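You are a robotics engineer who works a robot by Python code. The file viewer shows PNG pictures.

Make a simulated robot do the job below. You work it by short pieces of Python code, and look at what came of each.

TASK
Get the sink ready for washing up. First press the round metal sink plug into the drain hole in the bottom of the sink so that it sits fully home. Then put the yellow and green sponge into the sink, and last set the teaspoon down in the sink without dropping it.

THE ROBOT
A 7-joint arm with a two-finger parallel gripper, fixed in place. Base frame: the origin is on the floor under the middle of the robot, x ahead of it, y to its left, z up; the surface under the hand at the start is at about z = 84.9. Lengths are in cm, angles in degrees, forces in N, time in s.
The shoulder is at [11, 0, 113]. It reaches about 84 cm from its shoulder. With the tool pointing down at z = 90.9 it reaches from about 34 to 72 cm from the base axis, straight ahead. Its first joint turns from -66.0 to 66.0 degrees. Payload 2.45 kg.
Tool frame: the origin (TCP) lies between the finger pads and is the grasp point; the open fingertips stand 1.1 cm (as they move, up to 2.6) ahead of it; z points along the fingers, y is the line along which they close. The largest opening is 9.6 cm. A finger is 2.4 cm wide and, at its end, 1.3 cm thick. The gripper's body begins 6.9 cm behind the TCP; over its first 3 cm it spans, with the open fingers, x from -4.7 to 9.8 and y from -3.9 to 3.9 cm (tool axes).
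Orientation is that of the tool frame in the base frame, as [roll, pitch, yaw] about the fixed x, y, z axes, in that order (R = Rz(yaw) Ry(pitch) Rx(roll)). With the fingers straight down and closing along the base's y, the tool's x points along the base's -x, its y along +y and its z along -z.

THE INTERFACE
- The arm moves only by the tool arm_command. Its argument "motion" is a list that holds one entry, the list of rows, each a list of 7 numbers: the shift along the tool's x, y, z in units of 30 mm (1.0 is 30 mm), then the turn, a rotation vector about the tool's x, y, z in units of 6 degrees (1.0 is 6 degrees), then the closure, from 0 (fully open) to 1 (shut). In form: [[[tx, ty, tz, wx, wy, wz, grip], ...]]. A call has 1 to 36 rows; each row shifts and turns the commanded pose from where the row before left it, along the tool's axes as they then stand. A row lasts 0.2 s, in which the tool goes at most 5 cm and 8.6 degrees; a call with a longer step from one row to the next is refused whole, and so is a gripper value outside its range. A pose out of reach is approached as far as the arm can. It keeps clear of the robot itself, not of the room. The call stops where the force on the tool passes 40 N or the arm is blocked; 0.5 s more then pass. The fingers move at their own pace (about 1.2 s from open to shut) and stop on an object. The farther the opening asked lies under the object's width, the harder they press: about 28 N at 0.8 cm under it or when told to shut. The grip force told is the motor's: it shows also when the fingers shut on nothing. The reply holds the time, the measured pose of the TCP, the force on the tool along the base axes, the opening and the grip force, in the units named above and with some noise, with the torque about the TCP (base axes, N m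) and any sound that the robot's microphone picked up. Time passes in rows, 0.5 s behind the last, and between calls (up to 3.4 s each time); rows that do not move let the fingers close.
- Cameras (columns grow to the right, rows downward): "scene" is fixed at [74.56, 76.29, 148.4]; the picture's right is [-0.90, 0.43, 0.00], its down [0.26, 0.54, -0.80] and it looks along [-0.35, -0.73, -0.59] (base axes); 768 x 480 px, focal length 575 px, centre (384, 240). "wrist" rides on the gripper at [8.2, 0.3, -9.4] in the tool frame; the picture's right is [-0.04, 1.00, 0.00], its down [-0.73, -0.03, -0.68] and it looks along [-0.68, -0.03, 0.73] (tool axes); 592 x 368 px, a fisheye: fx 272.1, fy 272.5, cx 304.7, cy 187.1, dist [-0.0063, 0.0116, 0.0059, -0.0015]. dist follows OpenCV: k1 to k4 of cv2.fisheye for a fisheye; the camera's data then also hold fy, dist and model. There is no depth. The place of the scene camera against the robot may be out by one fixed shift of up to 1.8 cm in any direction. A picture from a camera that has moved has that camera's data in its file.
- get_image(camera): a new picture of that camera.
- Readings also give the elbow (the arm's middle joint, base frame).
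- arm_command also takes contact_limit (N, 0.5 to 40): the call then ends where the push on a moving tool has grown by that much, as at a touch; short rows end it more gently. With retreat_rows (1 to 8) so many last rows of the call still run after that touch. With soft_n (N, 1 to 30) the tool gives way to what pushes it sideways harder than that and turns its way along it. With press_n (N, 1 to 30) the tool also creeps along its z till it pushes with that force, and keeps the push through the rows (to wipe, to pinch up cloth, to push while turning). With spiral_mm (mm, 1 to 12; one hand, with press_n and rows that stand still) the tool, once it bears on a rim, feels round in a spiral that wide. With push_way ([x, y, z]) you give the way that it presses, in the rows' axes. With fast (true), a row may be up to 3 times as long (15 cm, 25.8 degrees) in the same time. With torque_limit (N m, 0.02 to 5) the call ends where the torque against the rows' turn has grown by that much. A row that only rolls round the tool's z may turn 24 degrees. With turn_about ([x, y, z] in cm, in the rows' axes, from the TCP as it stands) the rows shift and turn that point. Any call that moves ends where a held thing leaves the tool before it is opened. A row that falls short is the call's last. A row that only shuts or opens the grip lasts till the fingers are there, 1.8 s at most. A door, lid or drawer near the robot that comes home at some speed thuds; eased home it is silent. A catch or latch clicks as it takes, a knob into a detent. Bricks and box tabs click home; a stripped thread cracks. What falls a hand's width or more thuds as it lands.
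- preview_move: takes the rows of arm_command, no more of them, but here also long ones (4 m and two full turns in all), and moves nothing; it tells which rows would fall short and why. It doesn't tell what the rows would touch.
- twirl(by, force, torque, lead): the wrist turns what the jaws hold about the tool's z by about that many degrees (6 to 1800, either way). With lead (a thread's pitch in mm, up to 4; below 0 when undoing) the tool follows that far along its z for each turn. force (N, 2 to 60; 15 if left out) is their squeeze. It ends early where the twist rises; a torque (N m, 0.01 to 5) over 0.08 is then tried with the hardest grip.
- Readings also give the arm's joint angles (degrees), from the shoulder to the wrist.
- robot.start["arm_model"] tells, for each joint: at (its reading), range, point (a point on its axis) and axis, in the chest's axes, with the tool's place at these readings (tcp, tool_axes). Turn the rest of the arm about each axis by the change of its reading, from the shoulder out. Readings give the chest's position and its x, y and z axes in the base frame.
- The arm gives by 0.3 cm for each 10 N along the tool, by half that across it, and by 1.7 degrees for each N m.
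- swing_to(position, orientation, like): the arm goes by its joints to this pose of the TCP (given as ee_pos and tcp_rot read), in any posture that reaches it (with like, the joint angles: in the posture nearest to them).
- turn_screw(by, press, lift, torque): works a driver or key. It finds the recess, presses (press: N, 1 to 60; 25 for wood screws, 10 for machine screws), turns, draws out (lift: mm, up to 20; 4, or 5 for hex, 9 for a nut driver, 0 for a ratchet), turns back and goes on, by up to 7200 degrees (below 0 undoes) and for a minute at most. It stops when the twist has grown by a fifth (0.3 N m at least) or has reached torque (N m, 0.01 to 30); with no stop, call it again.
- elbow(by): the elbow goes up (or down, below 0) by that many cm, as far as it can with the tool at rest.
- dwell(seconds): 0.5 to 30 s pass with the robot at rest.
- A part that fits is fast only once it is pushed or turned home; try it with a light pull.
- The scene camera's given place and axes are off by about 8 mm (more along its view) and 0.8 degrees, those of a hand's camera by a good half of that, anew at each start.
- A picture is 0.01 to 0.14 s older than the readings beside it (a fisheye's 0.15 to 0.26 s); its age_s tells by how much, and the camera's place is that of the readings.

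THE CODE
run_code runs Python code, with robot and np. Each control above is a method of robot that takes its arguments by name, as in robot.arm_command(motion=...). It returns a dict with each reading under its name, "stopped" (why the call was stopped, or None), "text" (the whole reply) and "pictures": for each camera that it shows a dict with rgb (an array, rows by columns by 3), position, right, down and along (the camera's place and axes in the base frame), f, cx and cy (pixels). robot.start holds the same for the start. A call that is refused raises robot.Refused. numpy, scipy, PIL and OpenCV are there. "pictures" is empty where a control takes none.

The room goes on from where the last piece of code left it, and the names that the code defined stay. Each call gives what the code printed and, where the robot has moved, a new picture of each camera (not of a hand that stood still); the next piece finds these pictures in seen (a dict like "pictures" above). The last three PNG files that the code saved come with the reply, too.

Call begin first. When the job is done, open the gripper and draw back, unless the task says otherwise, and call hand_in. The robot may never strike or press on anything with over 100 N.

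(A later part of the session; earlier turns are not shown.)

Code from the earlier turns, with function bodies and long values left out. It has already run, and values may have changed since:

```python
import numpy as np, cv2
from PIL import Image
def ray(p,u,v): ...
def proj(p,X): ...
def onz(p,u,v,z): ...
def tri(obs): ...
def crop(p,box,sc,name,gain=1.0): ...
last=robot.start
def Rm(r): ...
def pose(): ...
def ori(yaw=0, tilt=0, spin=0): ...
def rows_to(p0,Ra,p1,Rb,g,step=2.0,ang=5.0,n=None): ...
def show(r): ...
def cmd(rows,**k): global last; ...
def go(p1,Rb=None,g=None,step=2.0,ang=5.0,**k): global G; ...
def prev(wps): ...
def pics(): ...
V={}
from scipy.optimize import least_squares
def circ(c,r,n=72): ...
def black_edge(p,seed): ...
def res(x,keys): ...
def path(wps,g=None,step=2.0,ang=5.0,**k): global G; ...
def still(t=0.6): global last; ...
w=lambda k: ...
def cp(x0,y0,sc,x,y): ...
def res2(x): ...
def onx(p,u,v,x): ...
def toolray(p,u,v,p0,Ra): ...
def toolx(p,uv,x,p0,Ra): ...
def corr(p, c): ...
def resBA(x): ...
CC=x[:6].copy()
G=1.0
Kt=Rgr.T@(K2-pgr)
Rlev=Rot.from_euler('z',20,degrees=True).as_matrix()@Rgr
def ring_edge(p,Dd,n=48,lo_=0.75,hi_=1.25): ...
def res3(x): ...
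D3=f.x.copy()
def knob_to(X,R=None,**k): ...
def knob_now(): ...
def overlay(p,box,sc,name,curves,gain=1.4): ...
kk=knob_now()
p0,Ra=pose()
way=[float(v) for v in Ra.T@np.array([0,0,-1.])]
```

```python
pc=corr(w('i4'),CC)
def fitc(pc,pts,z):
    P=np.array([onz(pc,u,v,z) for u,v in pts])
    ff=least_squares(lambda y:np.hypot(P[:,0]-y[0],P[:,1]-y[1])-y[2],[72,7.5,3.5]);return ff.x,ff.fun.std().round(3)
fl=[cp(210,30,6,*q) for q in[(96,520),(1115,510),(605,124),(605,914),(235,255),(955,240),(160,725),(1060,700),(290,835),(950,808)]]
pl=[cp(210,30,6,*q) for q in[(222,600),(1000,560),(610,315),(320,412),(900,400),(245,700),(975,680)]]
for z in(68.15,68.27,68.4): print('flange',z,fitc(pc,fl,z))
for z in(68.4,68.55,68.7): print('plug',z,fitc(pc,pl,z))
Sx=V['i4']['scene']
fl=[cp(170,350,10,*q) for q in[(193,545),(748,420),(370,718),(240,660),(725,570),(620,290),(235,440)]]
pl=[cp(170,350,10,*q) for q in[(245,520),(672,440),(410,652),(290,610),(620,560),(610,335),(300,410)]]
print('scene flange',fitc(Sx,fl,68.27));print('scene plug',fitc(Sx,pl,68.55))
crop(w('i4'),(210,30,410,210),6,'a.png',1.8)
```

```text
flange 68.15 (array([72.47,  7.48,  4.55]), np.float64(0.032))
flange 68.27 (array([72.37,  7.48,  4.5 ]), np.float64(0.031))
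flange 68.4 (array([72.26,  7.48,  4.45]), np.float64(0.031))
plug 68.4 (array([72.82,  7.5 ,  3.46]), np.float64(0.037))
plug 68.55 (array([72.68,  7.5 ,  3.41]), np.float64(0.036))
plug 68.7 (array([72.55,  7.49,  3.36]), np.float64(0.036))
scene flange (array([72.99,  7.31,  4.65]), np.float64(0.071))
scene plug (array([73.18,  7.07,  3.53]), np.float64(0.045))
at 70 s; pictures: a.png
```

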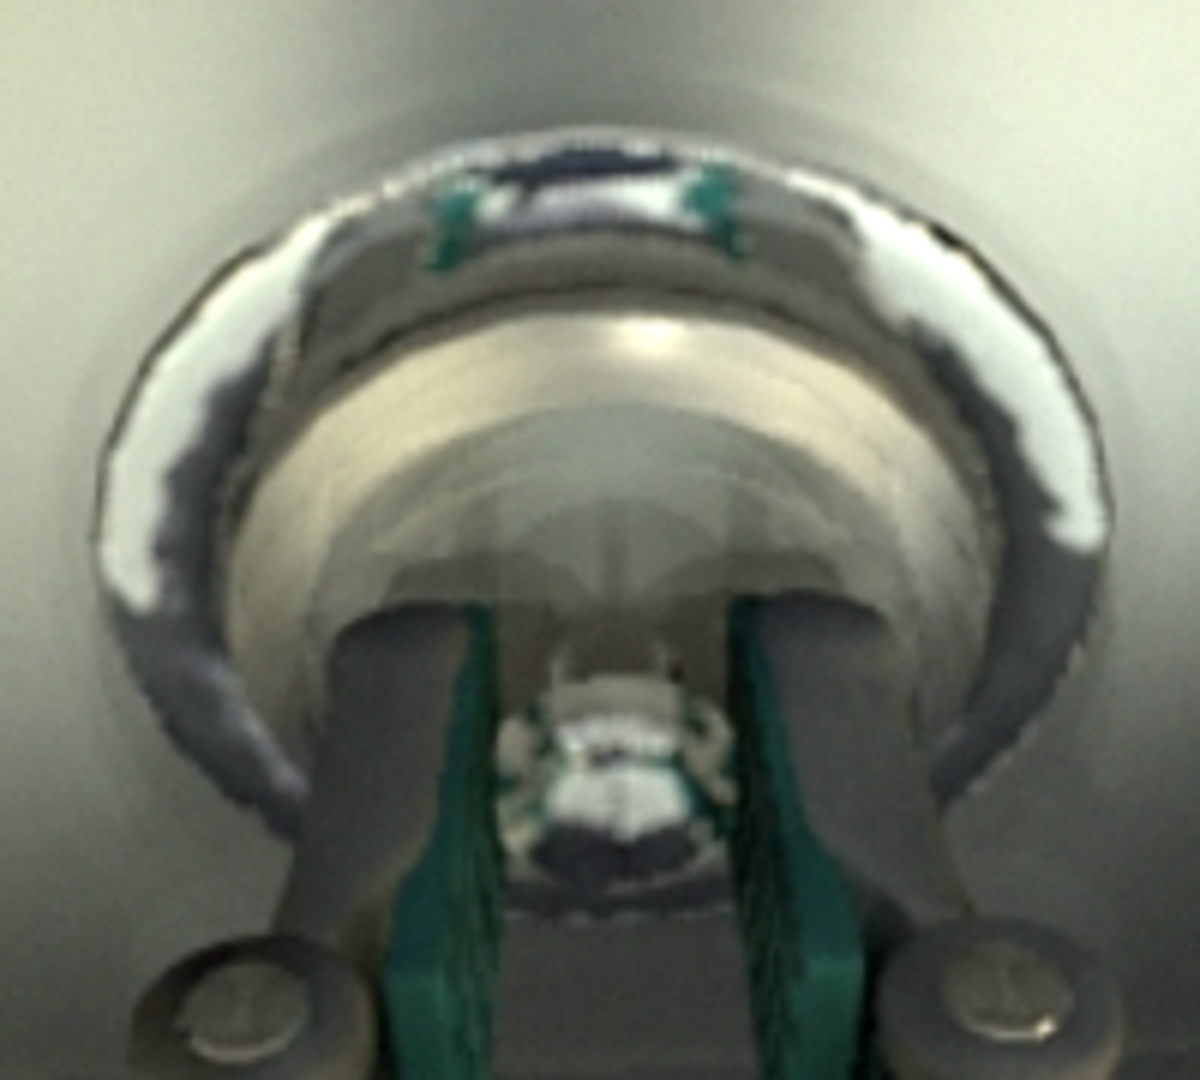

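```python
def rel(d,n=1,g=None,**k):
    global G
    if g is not None:G=g
    p0,Ra=pose();t=Ra.T@np.array(d,float)/n/3
    return cmd([[*map(float,t),0,0,0,G]]*n,**k)
rel([0,0,0.55],3);still();print(knob_now())
kk=knob_now()
rel([72.43-kk[0],7.5-kk[1],0],2);still();print(knob_now())
p0,Ra=pose();way=[float(v) for v in Ra.T@np.array([0,0,-1.])]
r=cmd([[0,0,0,0,0,0,1]]*10,press_n=20,push_way=way,spiral_mm=3);print(knob_now())
still();print(knob_now())
V['i5']=pics()
crop(w('i5'),(210,30,410,210),6,'a.png',1.8)
crop(V['i5']['scene'],(170,350,270,440),10,'b.png',1.7)
```

```text
pos [72.31, 7.48, 71.77] rot [179.6, 9.9, -179.7] F [1.8, -0.3, 3.6] T [-0.02, -0.08, -0.01] w 1.97 ff 28.2 stop None
   q [-14.9, 96.5, -30.4, 30.2, 37.7, 48.1, -3.7] elbow [42.28, 7.06, 106.89]
    ["joints allow a turn about the tool's z of: [180.0, -180.0]"]
pos [72.22, 7.47, 71.7] rot [179.6, 9.9, -179.7] F [1.9, 0.0, 3.4] T [-0.06, -0.08, -0.01] w 1.97 ff 28.3 stop None
   q [-14.9, 96.5, -30.4, 30.3, 37.6, 48.1, -3.7] elbow [42.28, 7.06, 106.89]
    ['mean force: [1.89, 0.33, 2.8]']
[72.42  7.49 70.24]
pos [72.22, 7.47, 71.7] rot [179.6, 9.9, -179.7] F [0.6, -0.3, 2.7] T [-0.05, -0.04, 0.0] w 1.97 ff 27.5 stop None
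   q [-14.9, 96.5, -30.4, 30.3, 37.6, 48.1, -3.7] elbow [42.28, 7.06, 106.89]
    ['mean force: [1.3, 0.4, 3.05]', "joints allow a turn about the tool's z of: [180.0, -180.0]"]
pos [72.21, 7.47, 71.7] rot [179.6, 9.9, -179.7] F [0.9, -0.1, 3.4] T [-0.02, -0.09, 0.0] w 1.97 ff 27.9 stop None
   q [-14.9, 96.5, -30.4, 30.3, 37.6, 48.1, -3.7] elbow [42.28, 7.06, 106.89]
    ['mean force: [1.3, 0.25, 2.93]']
[72.41  7.49 70.24]
pos [72.34, 7.16, 71.52] rot [179.3, 10.2, -178.8] F [3.3, 2.5, 6.2] T [0.09, -0.07, -0.03] w 1.93 ff 27.9 stop None
   q [-13.8, 96.3, -27.9, 30.4, 35.4, 47.3, -5.0] elbow [41.99, 6.21, 107.01]
    ['mean force: [-0.24, -0.15, 7.41]', "joints allow a turn about the tool's z of: [180.0, -180.0]", 'the tool went since the first touch: [0.09, -0.34, -0.17]']
[72.55  7.19 70.06]
pos [72.32, 7.15, 71.52] rot [179.3, 10.2, -178.8] F [3.3, 2.5, 5.8] T [0.02, -0.07, 0.04] w 1.93 ff 28.1 stop None
   q [-13.8, 96.3, -27.9, 30.4, 35.4, 47.3, -5.0] elbow [41.99, 6.21, 107.01]
    ['mean force: [2.35, 1.78, 5.82]']
[72.53  7.18 70.06]
at 90 s; pictures: scene, wrist, a.png, b.png
```

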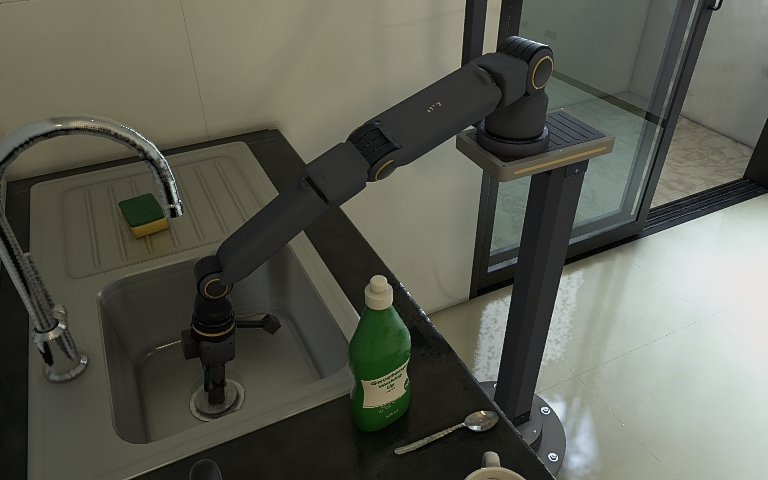

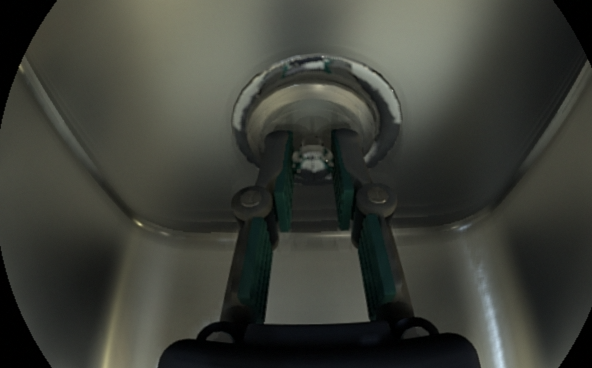

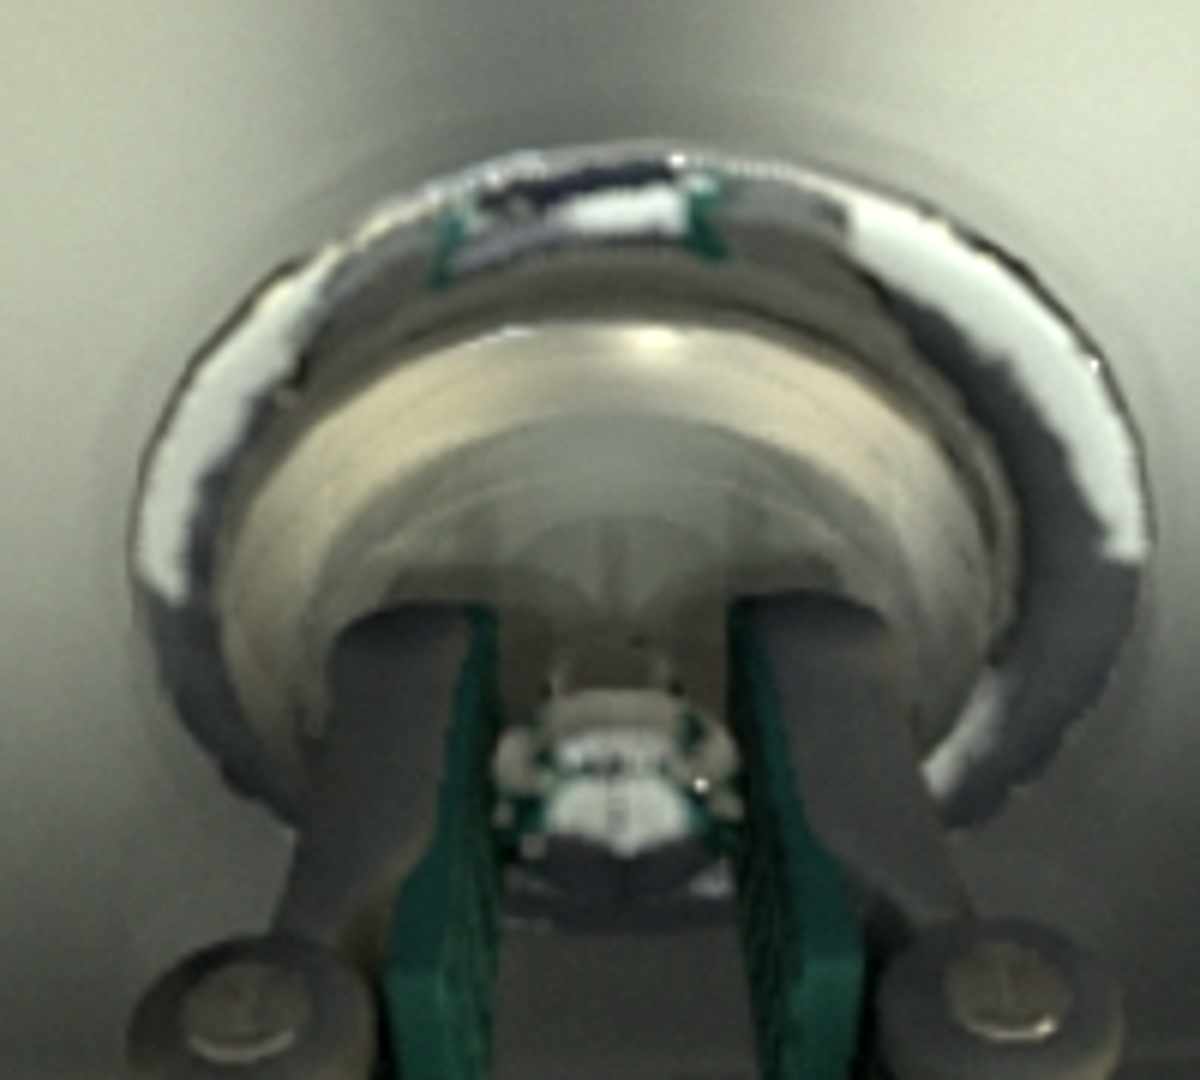

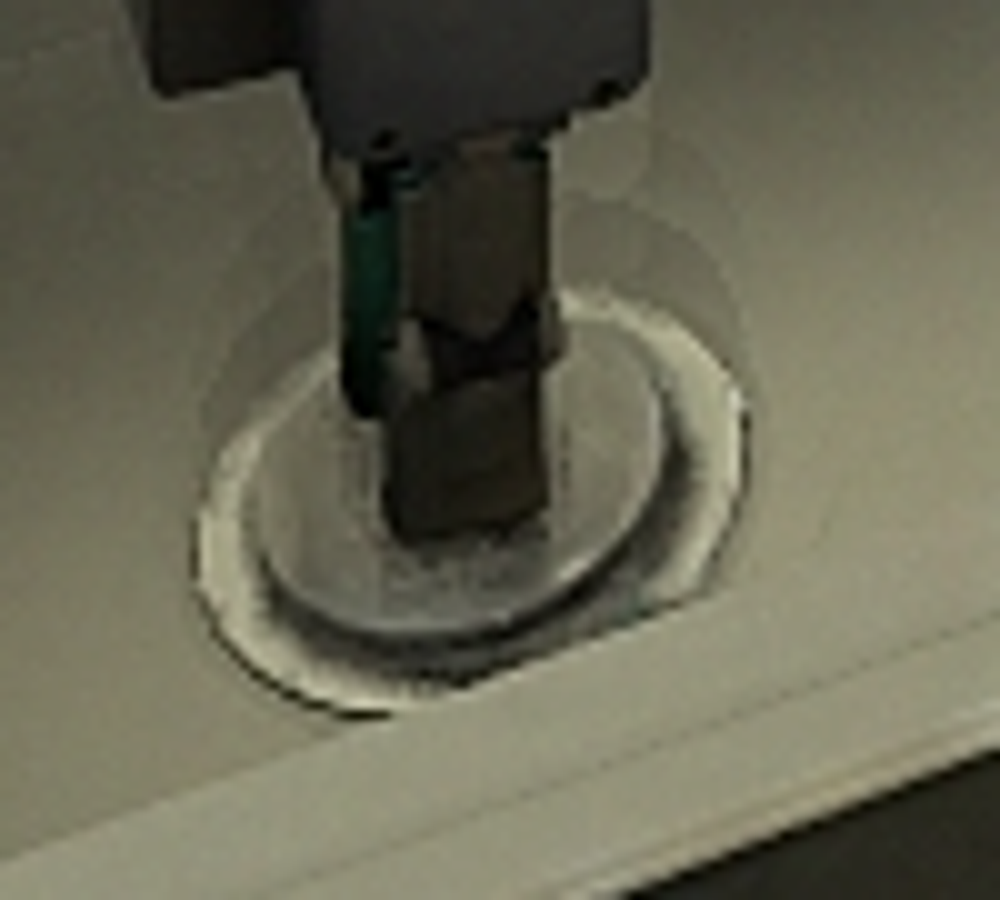

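```python
rel([0,0,0.6],6,);still();print(knob_now())
knob_to([72.3,7.4,71.6],step=0.3)
knob_to([72.0,-1.5,71.6],step=1.0,contact_limit=3);still();print(knob_now())
knob_to([72.0,-1.5,69.0],step=0.1,contact_limit=3);still();print(knob_now())
p0,Ra=pose();way=[float(v) for v in Ra.T@np.array([0,0,-1.])]
cmd([[0,0,0,0,0,0,1]]*8,press_n=5,push_way=way);print(knob_now())
V['i6']=pics()
crop(w('i6'),(210,30,410,210),6,'a.png',1.8)
crop(V['i6']['scene'],(150,330,270,440),9,'b.png',1.7)
```

```text
pos [72.06, 6.81, 71.72] rot [179.5, 9.5, -180.0] F [-0.8, 0.2, -0.5] T [0.02, 0.0, -0.03] w 1.93 ff 27.9 stop None
   q [-14.1, 95.6, -28.0, 31.8, 35.3, 47.4, -4.0] elbow [42.26, 6.17, 107.26]
    ["joints allow a turn about the tool's z of: [180.0, -180.0]"]
pos [72.09, 6.84, 71.76] rot [179.5, 9.6, -180.0] F [0.4, -0.4, 0.7] T [0.02, 0.0, 0.03] w 1.93 ff 28.2 stop None
   q [-14.1, 95.6, -28.0, 31.7, 35.3, 47.4, -3.9] elbow [42.26, 6.17, 107.26]
    ['mean force: [0.22, -0.01, -0.09]']
[72.29  6.87 70.3 ]
pos [72.22, 7.38, 73.06] rot [179.5, 9.6, -180.0] F [-0.7, 0.4, -0.7] T [0.02, -0.03, 0.0] w 1.93 ff 28.0 stop None
   q [-15.2, 93.1, -27.8, 34.6, 35.2, 47.3, -4.1] elbow [42.32, 7.26, 108.63]
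    ["joints allow a turn about the tool's z of: [180.0, -180.0]"]
pos [71.72, -1.45, 73.24] rot [179.6, 10.0, -180.0] F [0.1, -0.4, -1.1] T [-0.01, -0.02, -0.03] w 1.93 ff 28.0 stop None
   q [-6.8, 90.0, -24.4, 41.5, 35.0, 43.3, -15.8] elbow [43.18, 2.88, 110.51]
    ["joints allow a turn about the tool's z of: [190.0, -180.0]"]
pos [71.7, -1.42, 73.2] rot [179.6, 10.0, -180.0] F [0.6, 0.3, 0.0] T [0.01, 0.02, -0.01] w 1.93 ff 28.0 stop None
   q [-6.9, 90.0, -24.4, 41.5, 35.0, 43.3, -15.8] elbow [43.18, 2.88, 110.51]
    ['mean force: [0.22, -0.33, -1.01]']
[71.91 -1.4  71.74]
pos [71.8, -1.57, 71.58] rot [179.6, 10.0, -180.0] F [-0.5, 0.1, 0.9] T [0.03, 0.0, 0.01] w 1.93 ff 28.2 stop stopped in row 18: the force on the tool changed by as much as was asked; the commanded pose now lies on the row's line, as far along as the tool got
   q [-6.3, 92.9, -24.5, 37.9, 34.7, 43.6, -14.7] elbow [43.01, 2.24, 108.89]
    ["joints allow a turn about the tool's z of: [190.0, -170.0]", "stopped in row 18: the force on the tool changed by as much as was asked; the commanded pose now lies on the row's line, as far along as the tool got"]
pos [71.71, -1.56, 71.6] rot [179.6, 10.0, -180.0] F [-1.2, -0.3, 0.1] T [-0.02, 0.03, 0.01] w 1.93 ff 28.1 stop None
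   q [-6.3, 92.8, -24.4, 38.2, 34.7, 43.4, -14.8] elbow [43.02, 2.47, 108.76]
    ['mean force: [0.03, 0.02, 0.49]']
[71.92 -1.54 70.14]
pos [71.74, -1.55, 71.59] rot [179.6, 10.0, -180.0] F [-2.2, 0.5, 5.1] T [0.07, 0.06, 0.01] w 1.93 ff 27.9 stop None
   q [-6.2, 93.0, -24.4, 37.8, 34.6, 43.6, -14.8] elbow [43.19, 2.35, 108.73]
    ['mean force: [-1.88, -0.28, 4.68]', "joints allow a turn about the tool's z of: [190.0, -170.0]"]
[71.95 -1.53 70.13]
at 105 s; pictures: scene, wrist, a.png, b.png
```

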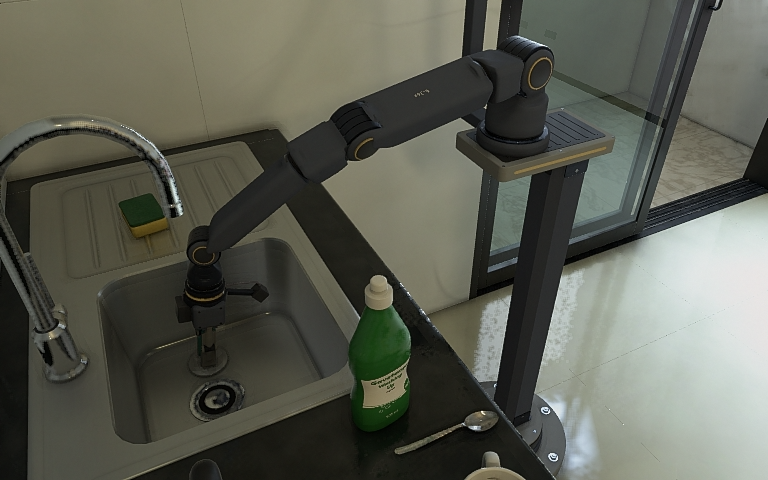

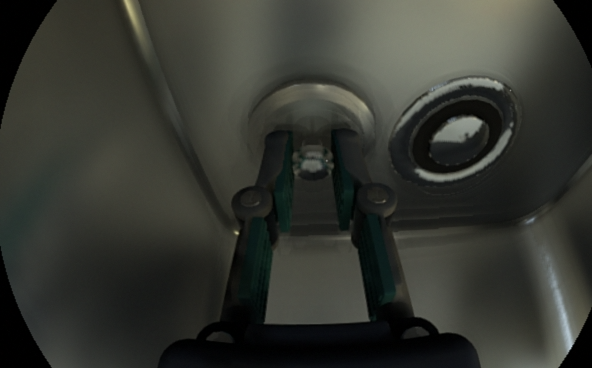

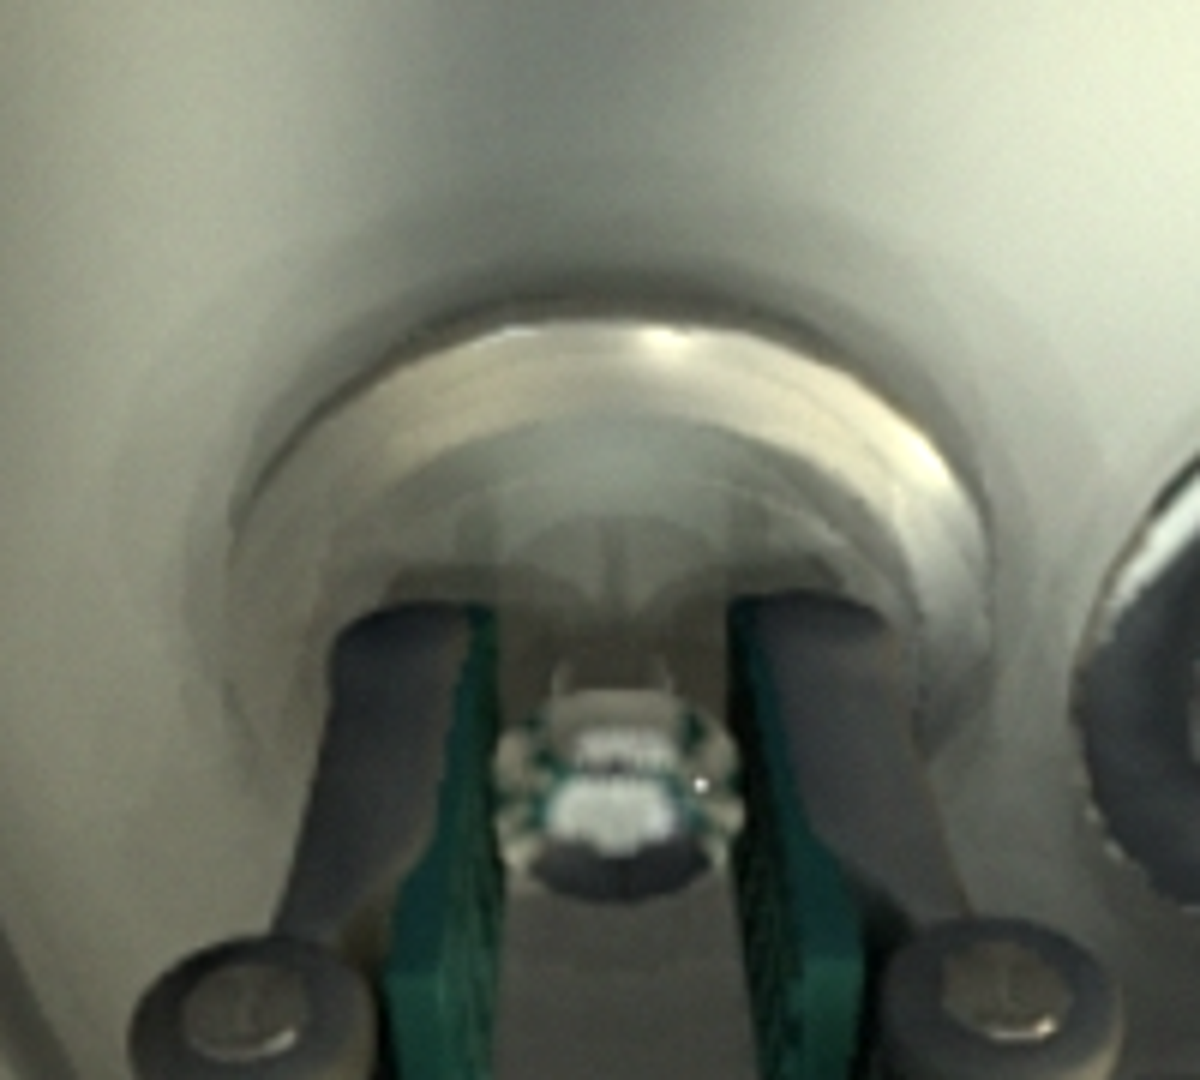

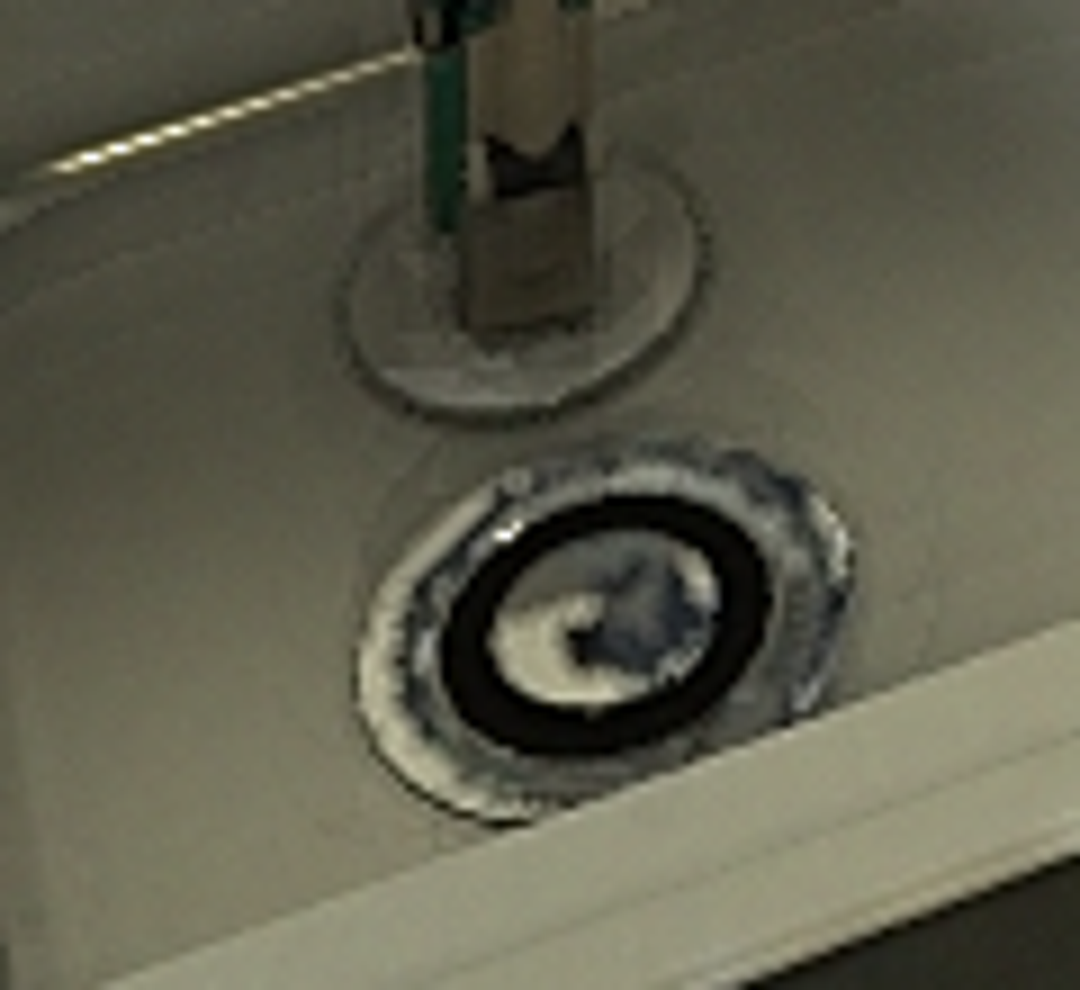

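```python
rel([0,0,1.6],6)
knob_to([72.4,7.5,71.4],step=1.0,contact_limit=4);still();print(knob_now())
for i in range(3):
    kk=knob_now();e=np.array([72.4,7.5,70.55])-kk
    if np.linalg.norm(e)<0.06:break
    rel(e,4);still();print(knob_now())
rel([0,0,-0.7],10,contact_limit=2.5);still();print(knob_now())
V['i7']=pics()
crop(w('i7'),(210,30,410,210),6,'a.png',1.8)
crop(V['i7']['scene'],(170,350,270,440),10,'b.png',1.7)
```

```text
pos [71.72, -1.49, 72.93] rot [179.7, 10.0, 180.0] F [-0.1, 0.0, -0.5] T [-0.03, -0.01, -0.02] w 1.93 ff 27.1 stop None
   q [-6.8, 90.2, -24.1, 41.3, 34.5, 43.2, -15.6] elbow [43.15, 2.45, 110.3]
    ["joints allow a turn about the tool's z of: [190.0, -180.0]"]
pos [72.06, 7.46, 72.83] rot [179.6, 9.6, -179.5] F [0.3, -0.4, -0.8] T [-0.04, -0.03, 0.01] w 1.93 ff 27.3 stop None
   q [-14.5, 93.3, -25.8, 34.0, 32.6, 47.1, -3.7] elbow [42.21, 6.84, 108.97]
    ["joints allow a turn about the tool's z of: [180.0, -180.0]"]
pos [72.07, 7.44, 72.84] rot [179.5, 9.6, -179.5] F [0.1, -0.5, -1.4] T [0.01, -0.01, -0.03] w 1.93 ff 27.5 stop None
   q [-14.5, 93.2, -25.7, 34.0, 32.6, 47.1, -3.8] elbow [42.21, 6.84, 108.97]
    ['mean force: [0.08, 0.19, -0.39]']
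[72.27  7.47 71.38]
pos [72.24, 7.51, 72.14] rot [179.6, 9.6, -179.5] F [0.1, -0.5, -1.5] T [0.02, 0.04, 0.0] w 1.93 ff 27.7 stop None
   q [-13.9, 95.6, -26.2, 30.1, 32.2, 48.2, -2.4] elbow [42.03, 6.51, 107.33]
    ["joints allow a turn about the tool's z of: [180.0, -180.0]"]
pos [72.24, 7.53, 72.16] rot [179.5, 9.6, -179.5] F [-0.2, 0.7, -0.1] T [0.0, 0.0, -0.02] w 1.93 ff 27.5 stop None
   q [-13.9, 95.6, -26.1, 30.1, 32.2, 48.2, -2.4] elbow [42.01, 6.42, 107.41]
    ['mean force: [-0.32, 0.16, -0.89]']
[72.44  7.56 70.7 ]
pos [72.29, 7.49, 71.98] rot [179.5, 9.6, -179.5] F [-0.4, 0.9, -0.9] T [-0.04, 0.01, -0.02] w 1.93 ff 28.3 stop None
   q [-13.7, 95.9, -26.1, 29.8, 32.2, 48.2, -2.4] elbow [42.21, 6.28, 107.42]
    ["joints allow a turn about the tool's z of: [180.0, -180.0]"]
pos [72.29, 7.49, 71.98] rot [179.5, 9.6, -179.5] F [0.8, 0.4, -0.3] T [-0.02, 0.02, 0.0] w 1.93 ff 27.7 stop None
   q [-13.8, 95.9, -26.1, 29.7, 32.2, 48.2, -2.4] elbow [42.21, 6.28, 107.42]
    ['mean force: [0.27, -0.15, -0.58]']
[72.49  7.52 70.52]
pos [72.12, 7.52, 71.92] rot [179.5, 9.6, -179.5] F [-0.3, -0.2, -0.2] T [0.02, 0.0, -0.01] w 1.93 ff 27.9 stop None
   q [-13.9, 95.5, -26.0, 30.7, 32.3, 47.8, -2.6] elbow [42.23, 6.63, 107.3]
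    ["joints allow a turn about the tool's z of: [180.0, -180.0]"]
pos [72.1, 7.53, 71.89] rot [179.5, 9.6, -179.5] F [0.0, 0.8, -0.1] T [0.02, 0.0, 0.04] w 1.93 ff 27.7 stop None
   q [-14.0, 95.5, -26.0, 30.7, 32.3, 47.8, -2.6] elbow [42.23, 6.63, 107.3]
    ['mean force: [-0.11, -0.02, -0.06]']
[72.3   7.56 70.43]
pos [72.1, 7.47, 71.71] rot [179.5, 9.6, -179.5] F [-0.7, 0.9, 0.4] T [0.02, -0.01, -0.04] w 1.93 ff 27.4 stop stopped in row 9: the force on the tool changed by as much as was asked; the commanded pose now lies on the row's line, as far along as the tool got
   q [-13.7, 96.5, -26.1, 29.2, 32.1, 48.1, -2.2] elbow [41.81, 6.12, 107.03]
    ["joints allow a turn about the tool's z of: [180.0, -180.0]", "stopped in row 9: the force on the tool changed by as much as was asked; the commanded pose now lies on the row's line, as far along as the tool got"]
pos [72.1, 7.47, 71.71] rot [179.5, 9.6, -179.5] F [1.1, -0.2, 0.0] T [-0.02, -0.03, -0.02] w 1.93 ff 27.8 stop None
   q [-13.7, 96.5, -26.1, 29.2, 32.1, 48.1, -2.2] elbow [41.81, 6.12, 107.03]
    ['mean force: [-0.18, -0.08, 0.44]']
[72.3   7.5  70.25]
at 119 s; pictures: scene, wrist, a.png, b.png
```

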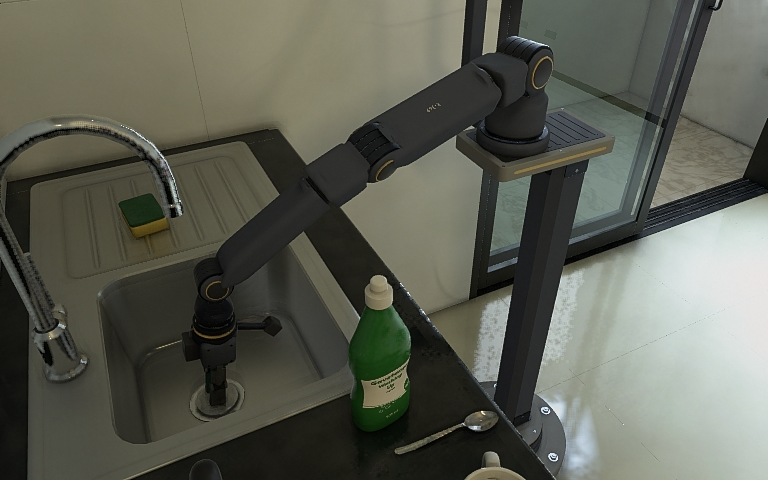

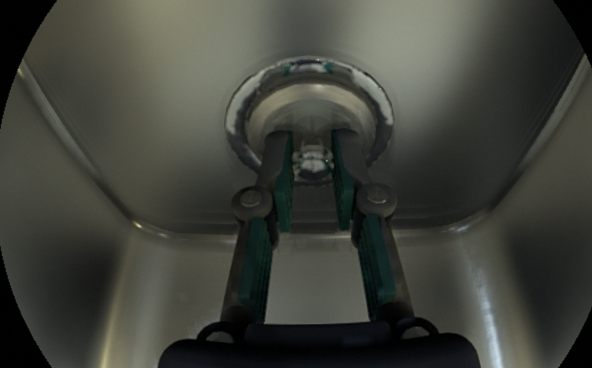

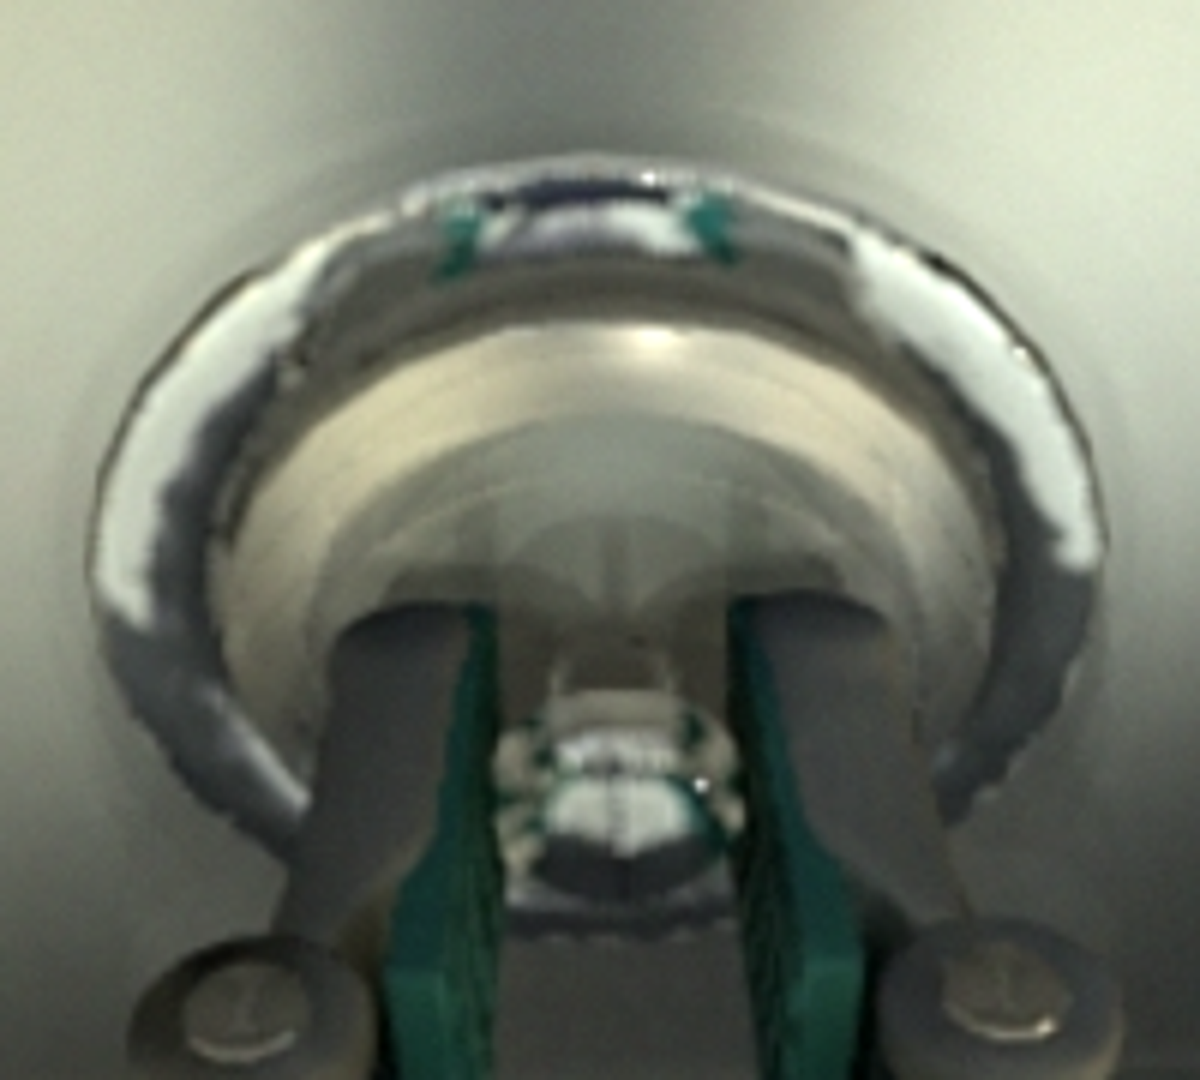

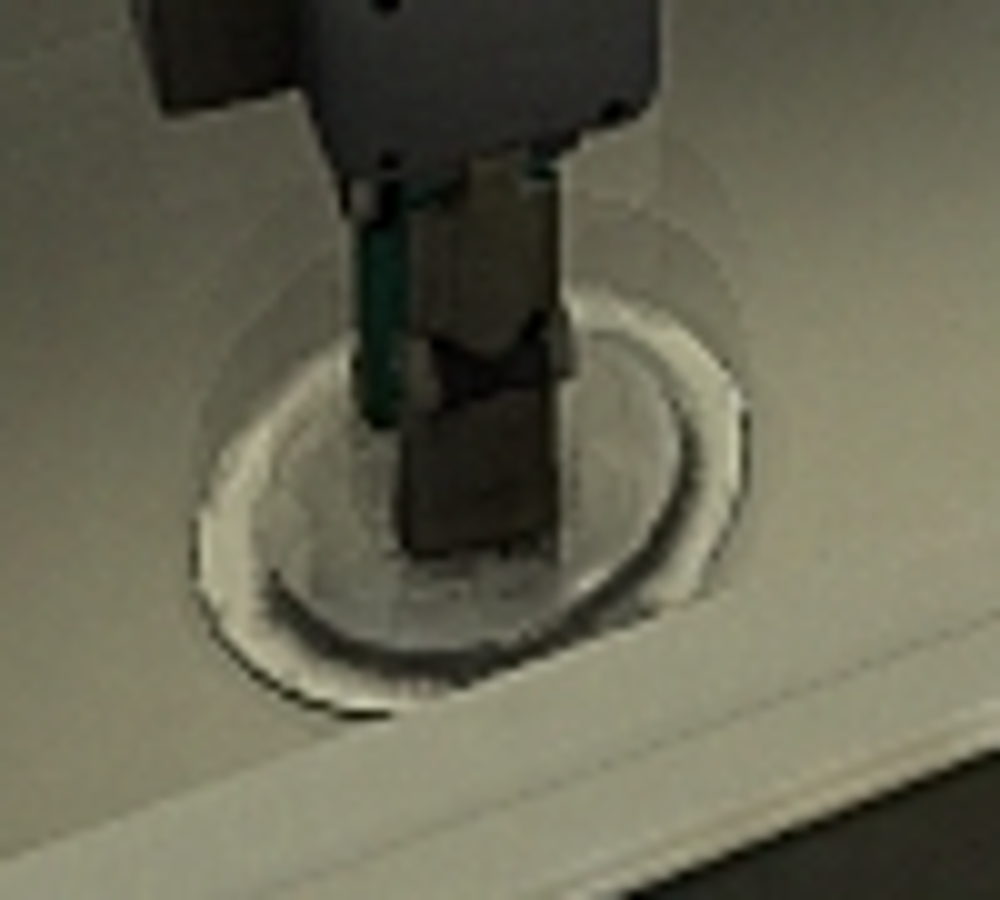

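```python
rel([-0.03,-0.07,0],1)
p0,Ra=pose();way=[float(v) for v in Ra.T@np.array([0,0,-1.])]
cmd([[0,0,0,0,0,0,1]]*10,press_n=15,push_way=way,soft_n=2);print(knob_now())
cmd([[0,0,0,0,0,0,1]]*12,press_n=26,push_way=way,soft_n=3);print(knob_now())
V['i8']=pics()
crop(w('i8'),(210,30,410,210),6,'a.png',1.8)
crop(V['i8']['scene'],(170,350,270,440),10,'b.png',1.7)
```

```text
pos [72.11, 7.45, 71.48] rot [179.5, 9.6, -179.5] F [0.5, 0.2, 0.2] T [0.02, -0.03, 0.03] w 1.93 ff 27.5 stop None
   q [-13.7, 96.3, -25.9, 29.8, 32.2, 47.8, -2.5] elbow [42.05, 6.26, 106.95]
    ["joints allow a turn about the tool's z of: [180.0, -180.0]"]
pos [72.11, 7.33, 71.62] rot [179.5, 9.9, -179.4] F [-3.3, 0.4, 15.5] T [-0.03, 0.04, -0.01] w 1.93 ff 27.8 stop None
   q [-13.6, 96.5, -25.9, 29.5, 32.0, 47.5, -2.4] elbow [42.18, 6.26, 106.8]
    ['mean force: [-2.44, -0.01, 13.26]', "joints allow a turn about the tool's z of: [180.0, -180.0]"]
[72.31  7.36 70.16]
pos [72.12, 7.35, 71.57] rot [179.9, 9.8, -179.5] F [1.4, 0.3, 22.5] T [-0.04, 0.07, -0.06] w 1.93 ff 27.9 stop None
   q [-13.7, 96.9, -26.2, 28.8, 31.7, 47.8, -1.7] elbow [42.01, 6.2, 106.62]
    ['mean force: [-2.37, -0.91, 24.5]', "joints allow a turn about the tool's z of: [180.0, -180.0]"]
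[72.32  7.37 70.11]
at 125 s; pictures: scene, wrist, a.png, b.png
```

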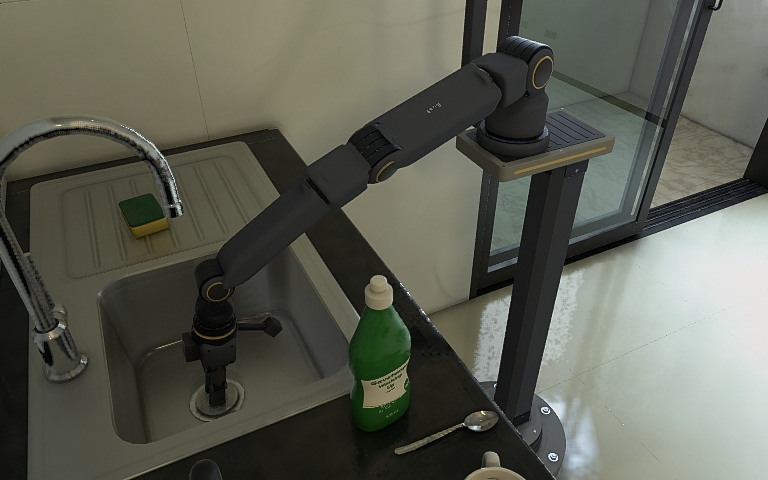

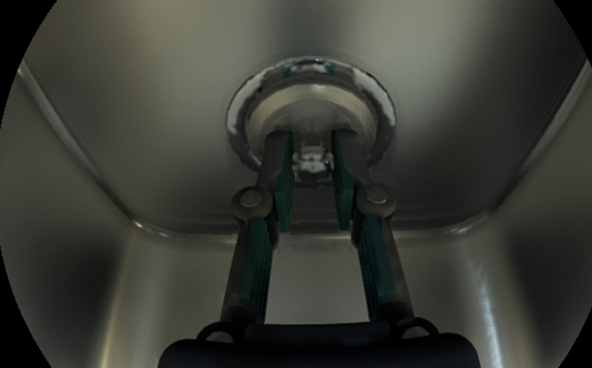

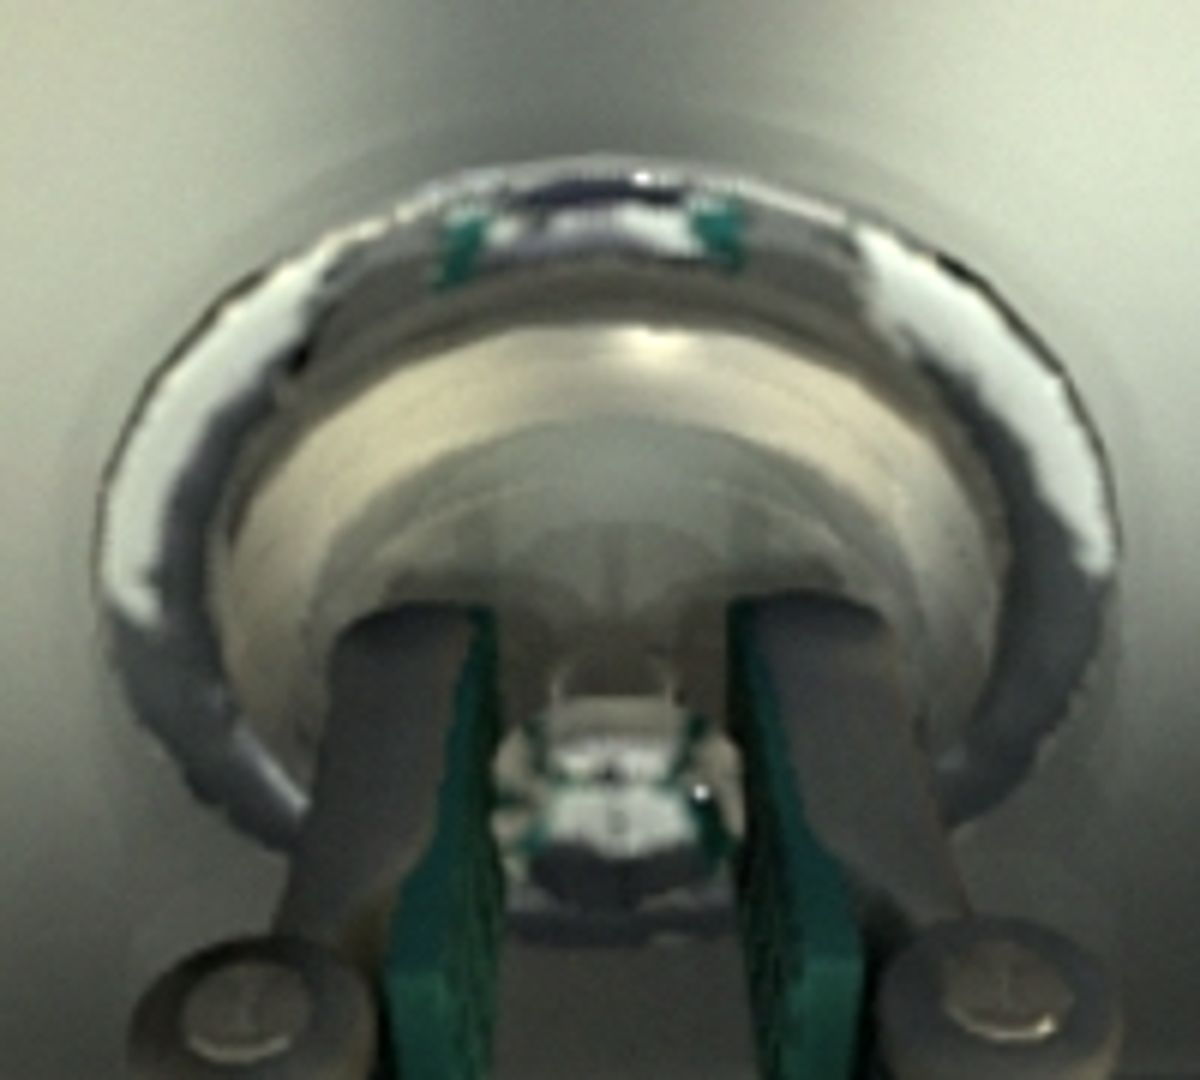

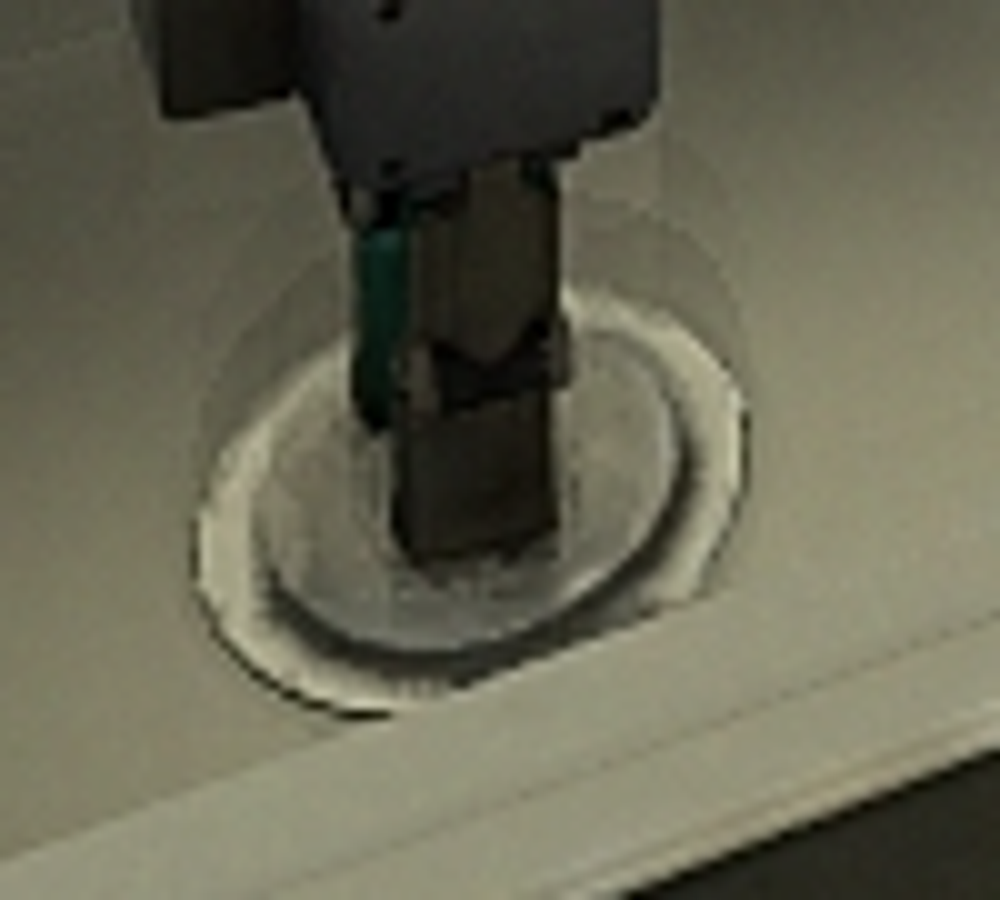

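```python
def mf():
    global last
    last=robot.dwell(seconds=0.8)
    return np.array(last['mean force']) if 'mean force' in last else last['text']
def relq(d,n=1,**k):
    global last
    p0,Ra=pose();t=Ra.T@np.array(d,float)/n/3
    last=robot.arm_command(motion=[[[*map(float,t),0,0,0,G]]*n],**k);return last
print(mf(),last['ee_pos'])
for i in range(10):
    relq([0,0,0.15],2);F=mf();print(i,F,last['ee_pos'],[l for l in last['text'].split('\n') if 'sound' in l or 'hear' in l])
    if F[2]<-2.5 or last['ee_pos'][2]>71.85:break
```

```text
[ 1.69  1.04 21.51] [72.12, 7.35, 71.57]
0 [ 4.39  1.08 18.99] [72.12, 7.35, 71.57] []
1 [ 5.2   1.67 15.96] [72.12, 7.35, 71.57] []
2 [ 5.75 -0.14 12.73] [72.12, 7.35, 71.57] []
3 [ 5.91  0.68 10.54] [72.18, 7.31, 71.51] []
4 [4.48 1.71 7.43] [72.13, 7.3, 71.51] []
5 [3.86 1.25 6.5 ] [71.99, 7.36, 71.63] []
6 [3.49 0.23 5.12] [71.91, 7.36, 71.49] []
7 [1.91 0.18 2.28] [71.77, 7.31, 71.43] []
8 [0.07 1.   0.85] [71.69, 7.31, 71.62] []
9 [-0.05 -0.13 -0.5 ] [71.66, 7.24, 71.63] []
at 140 s; pictures: scene, wrist
```

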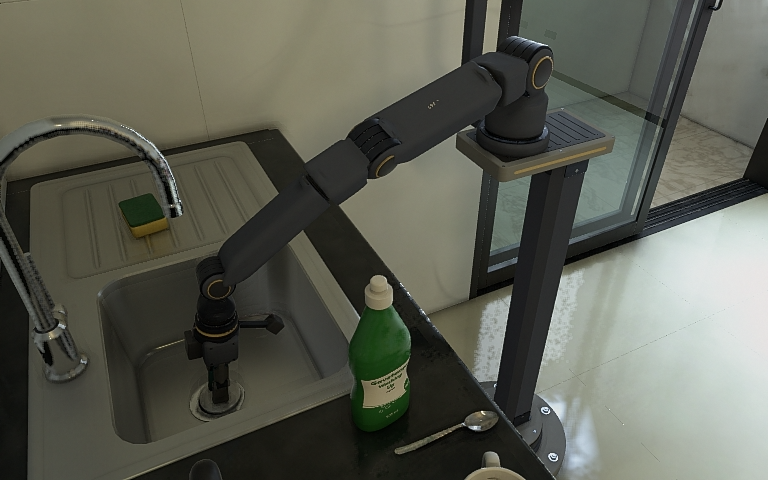

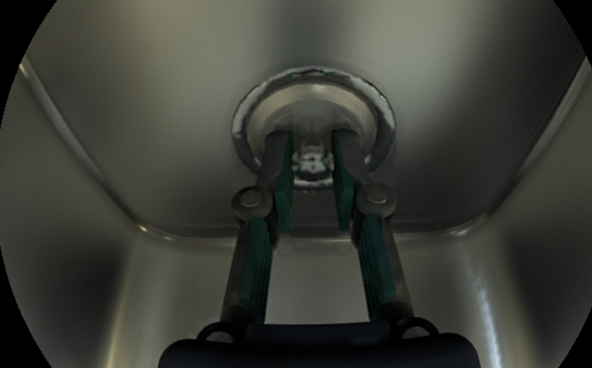

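```python
rel([0,0,1.5],5,contact_limit=5)
knob_to([71.8,-2.5,71.3],step=1.0,contact_limit=4)
knob_to([71.8,-2.5,69.6],step=0.12,contact_limit=2.5);still();print(knob_now())
ppark,Rpark=pose()
G=1-3.6/9.6;cmd([[0,0,0,0,0,0,G]])
rel([-0.5,0,3.6],4);still()
V['k1']=pics()
crop(w('k1'),(210,30,410,210),6,'a.png',1.8)
```

```text
pos [71.66, 7.15, 73.18] rot [179.6, 9.2, -179.5] F [-1.7, 0.2, 0.6] T [0.03, 0.02, -0.02] w 1.93 ff 27.7 stop None
   q [-14.8, 91.7, -24.7, 37.1, 31.8, 46.1, -4.3] elbow [42.43, 7.13, 109.79]
    ["joints allow a turn about the tool's z of: [180.0, -180.0]"]
pos [71.56, -2.39, 72.86] rot [179.8, 9.5, -179.9] F [-0.2, -0.1, -0.2] T [0.04, -0.03, 0.01] w 1.93 ff 27.1 stop None
   q [-5.0, 90.2, -21.8, 40.7, 31.3, 43.4, -15.2] elbow [43.14, 1.84, 110.26]
    ["joints allow a turn about the tool's z of: [190.0, -180.0]"]
pos [71.65, -2.51, 71.58] rot [179.6, 10.0, -179.8] F [0.7, 0.8, -0.3] T [0.0, 0.03, -0.04] w 1.93 ff 27.8 stop stopped in row 14: the force on the tool changed by as much as was asked; the commanded pose now lies on the row's line, as far along as the tool got
   q [-4.3, 92.4, -21.5, 38.3, 31.3, 42.8, -15.0] elbow [42.91, 1.62, 108.98]
    ["joints allow a turn about the tool's z of: [190.0, -180.0]", "stopped in row 14: the force on the tool changed by as much as was asked; the commanded pose now lies on the row's line, as far along as the tool got"]
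pos [71.57, -2.53, 71.59] rot [179.6, 10.0, -179.8] F [0.0, -1.8, 0.9] T [0.0, 0.02, 0.04] w 1.93 ff 27.6 stop None
   q [-4.5, 92.1, -21.4, 39.1, 31.4, 42.4, -15.2] elbow [43.34, 1.33, 109.14]
    ['mean force: [-0.11, 0.03, -0.16]']
[71.78 -2.51 70.13]
pos [71.56, -2.52, 71.59] rot [179.6, 10.0, -179.8] F [0.1, -0.5, -0.5] T [0.0, -0.01, 0.0] w 3.64 ff 0.0 stop None
   q [-4.5, 92.1, -21.4, 39.1, 31.4, 42.4, -15.2] elbow [43.34, 1.33, 109.14]
    ['mean force: [0.24, -0.09, 0.03]', "joints allow a turn about the tool's z of: [190.0, -180.0]"]
pos [71.04, -2.63, 75.13] rot [179.6, 10.0, -179.8] F [0.2, 0.2, -0.3] T [-0.03, -0.04, 0.04] w 3.64 ff 0.1 stop None
   q [-5.6, 84.3, -20.4, 49.2, 31.3, 40.6, -17.7] elbow [43.33, 2.24, 113.55]
    ["joints allow a turn about the tool's z of: [200.0, -180.0]"]
pos [71.05, -2.63, 75.11] rot [179.6, 10.0, -179.8] F [0.0, -0.2, 0.1] T [0.01, 0.01, -0.03] w 3.64 ff 0.0 stop None
   q [-5.6, 84.4, -20.4, 49.0, 31.2, 40.7, -17.7] elbow [43.33, 2.24, 113.55]
    ['mean force: [0.19, 0.41, 0.3]']
at 152 s; pictures: scene, wrist, a.png
```

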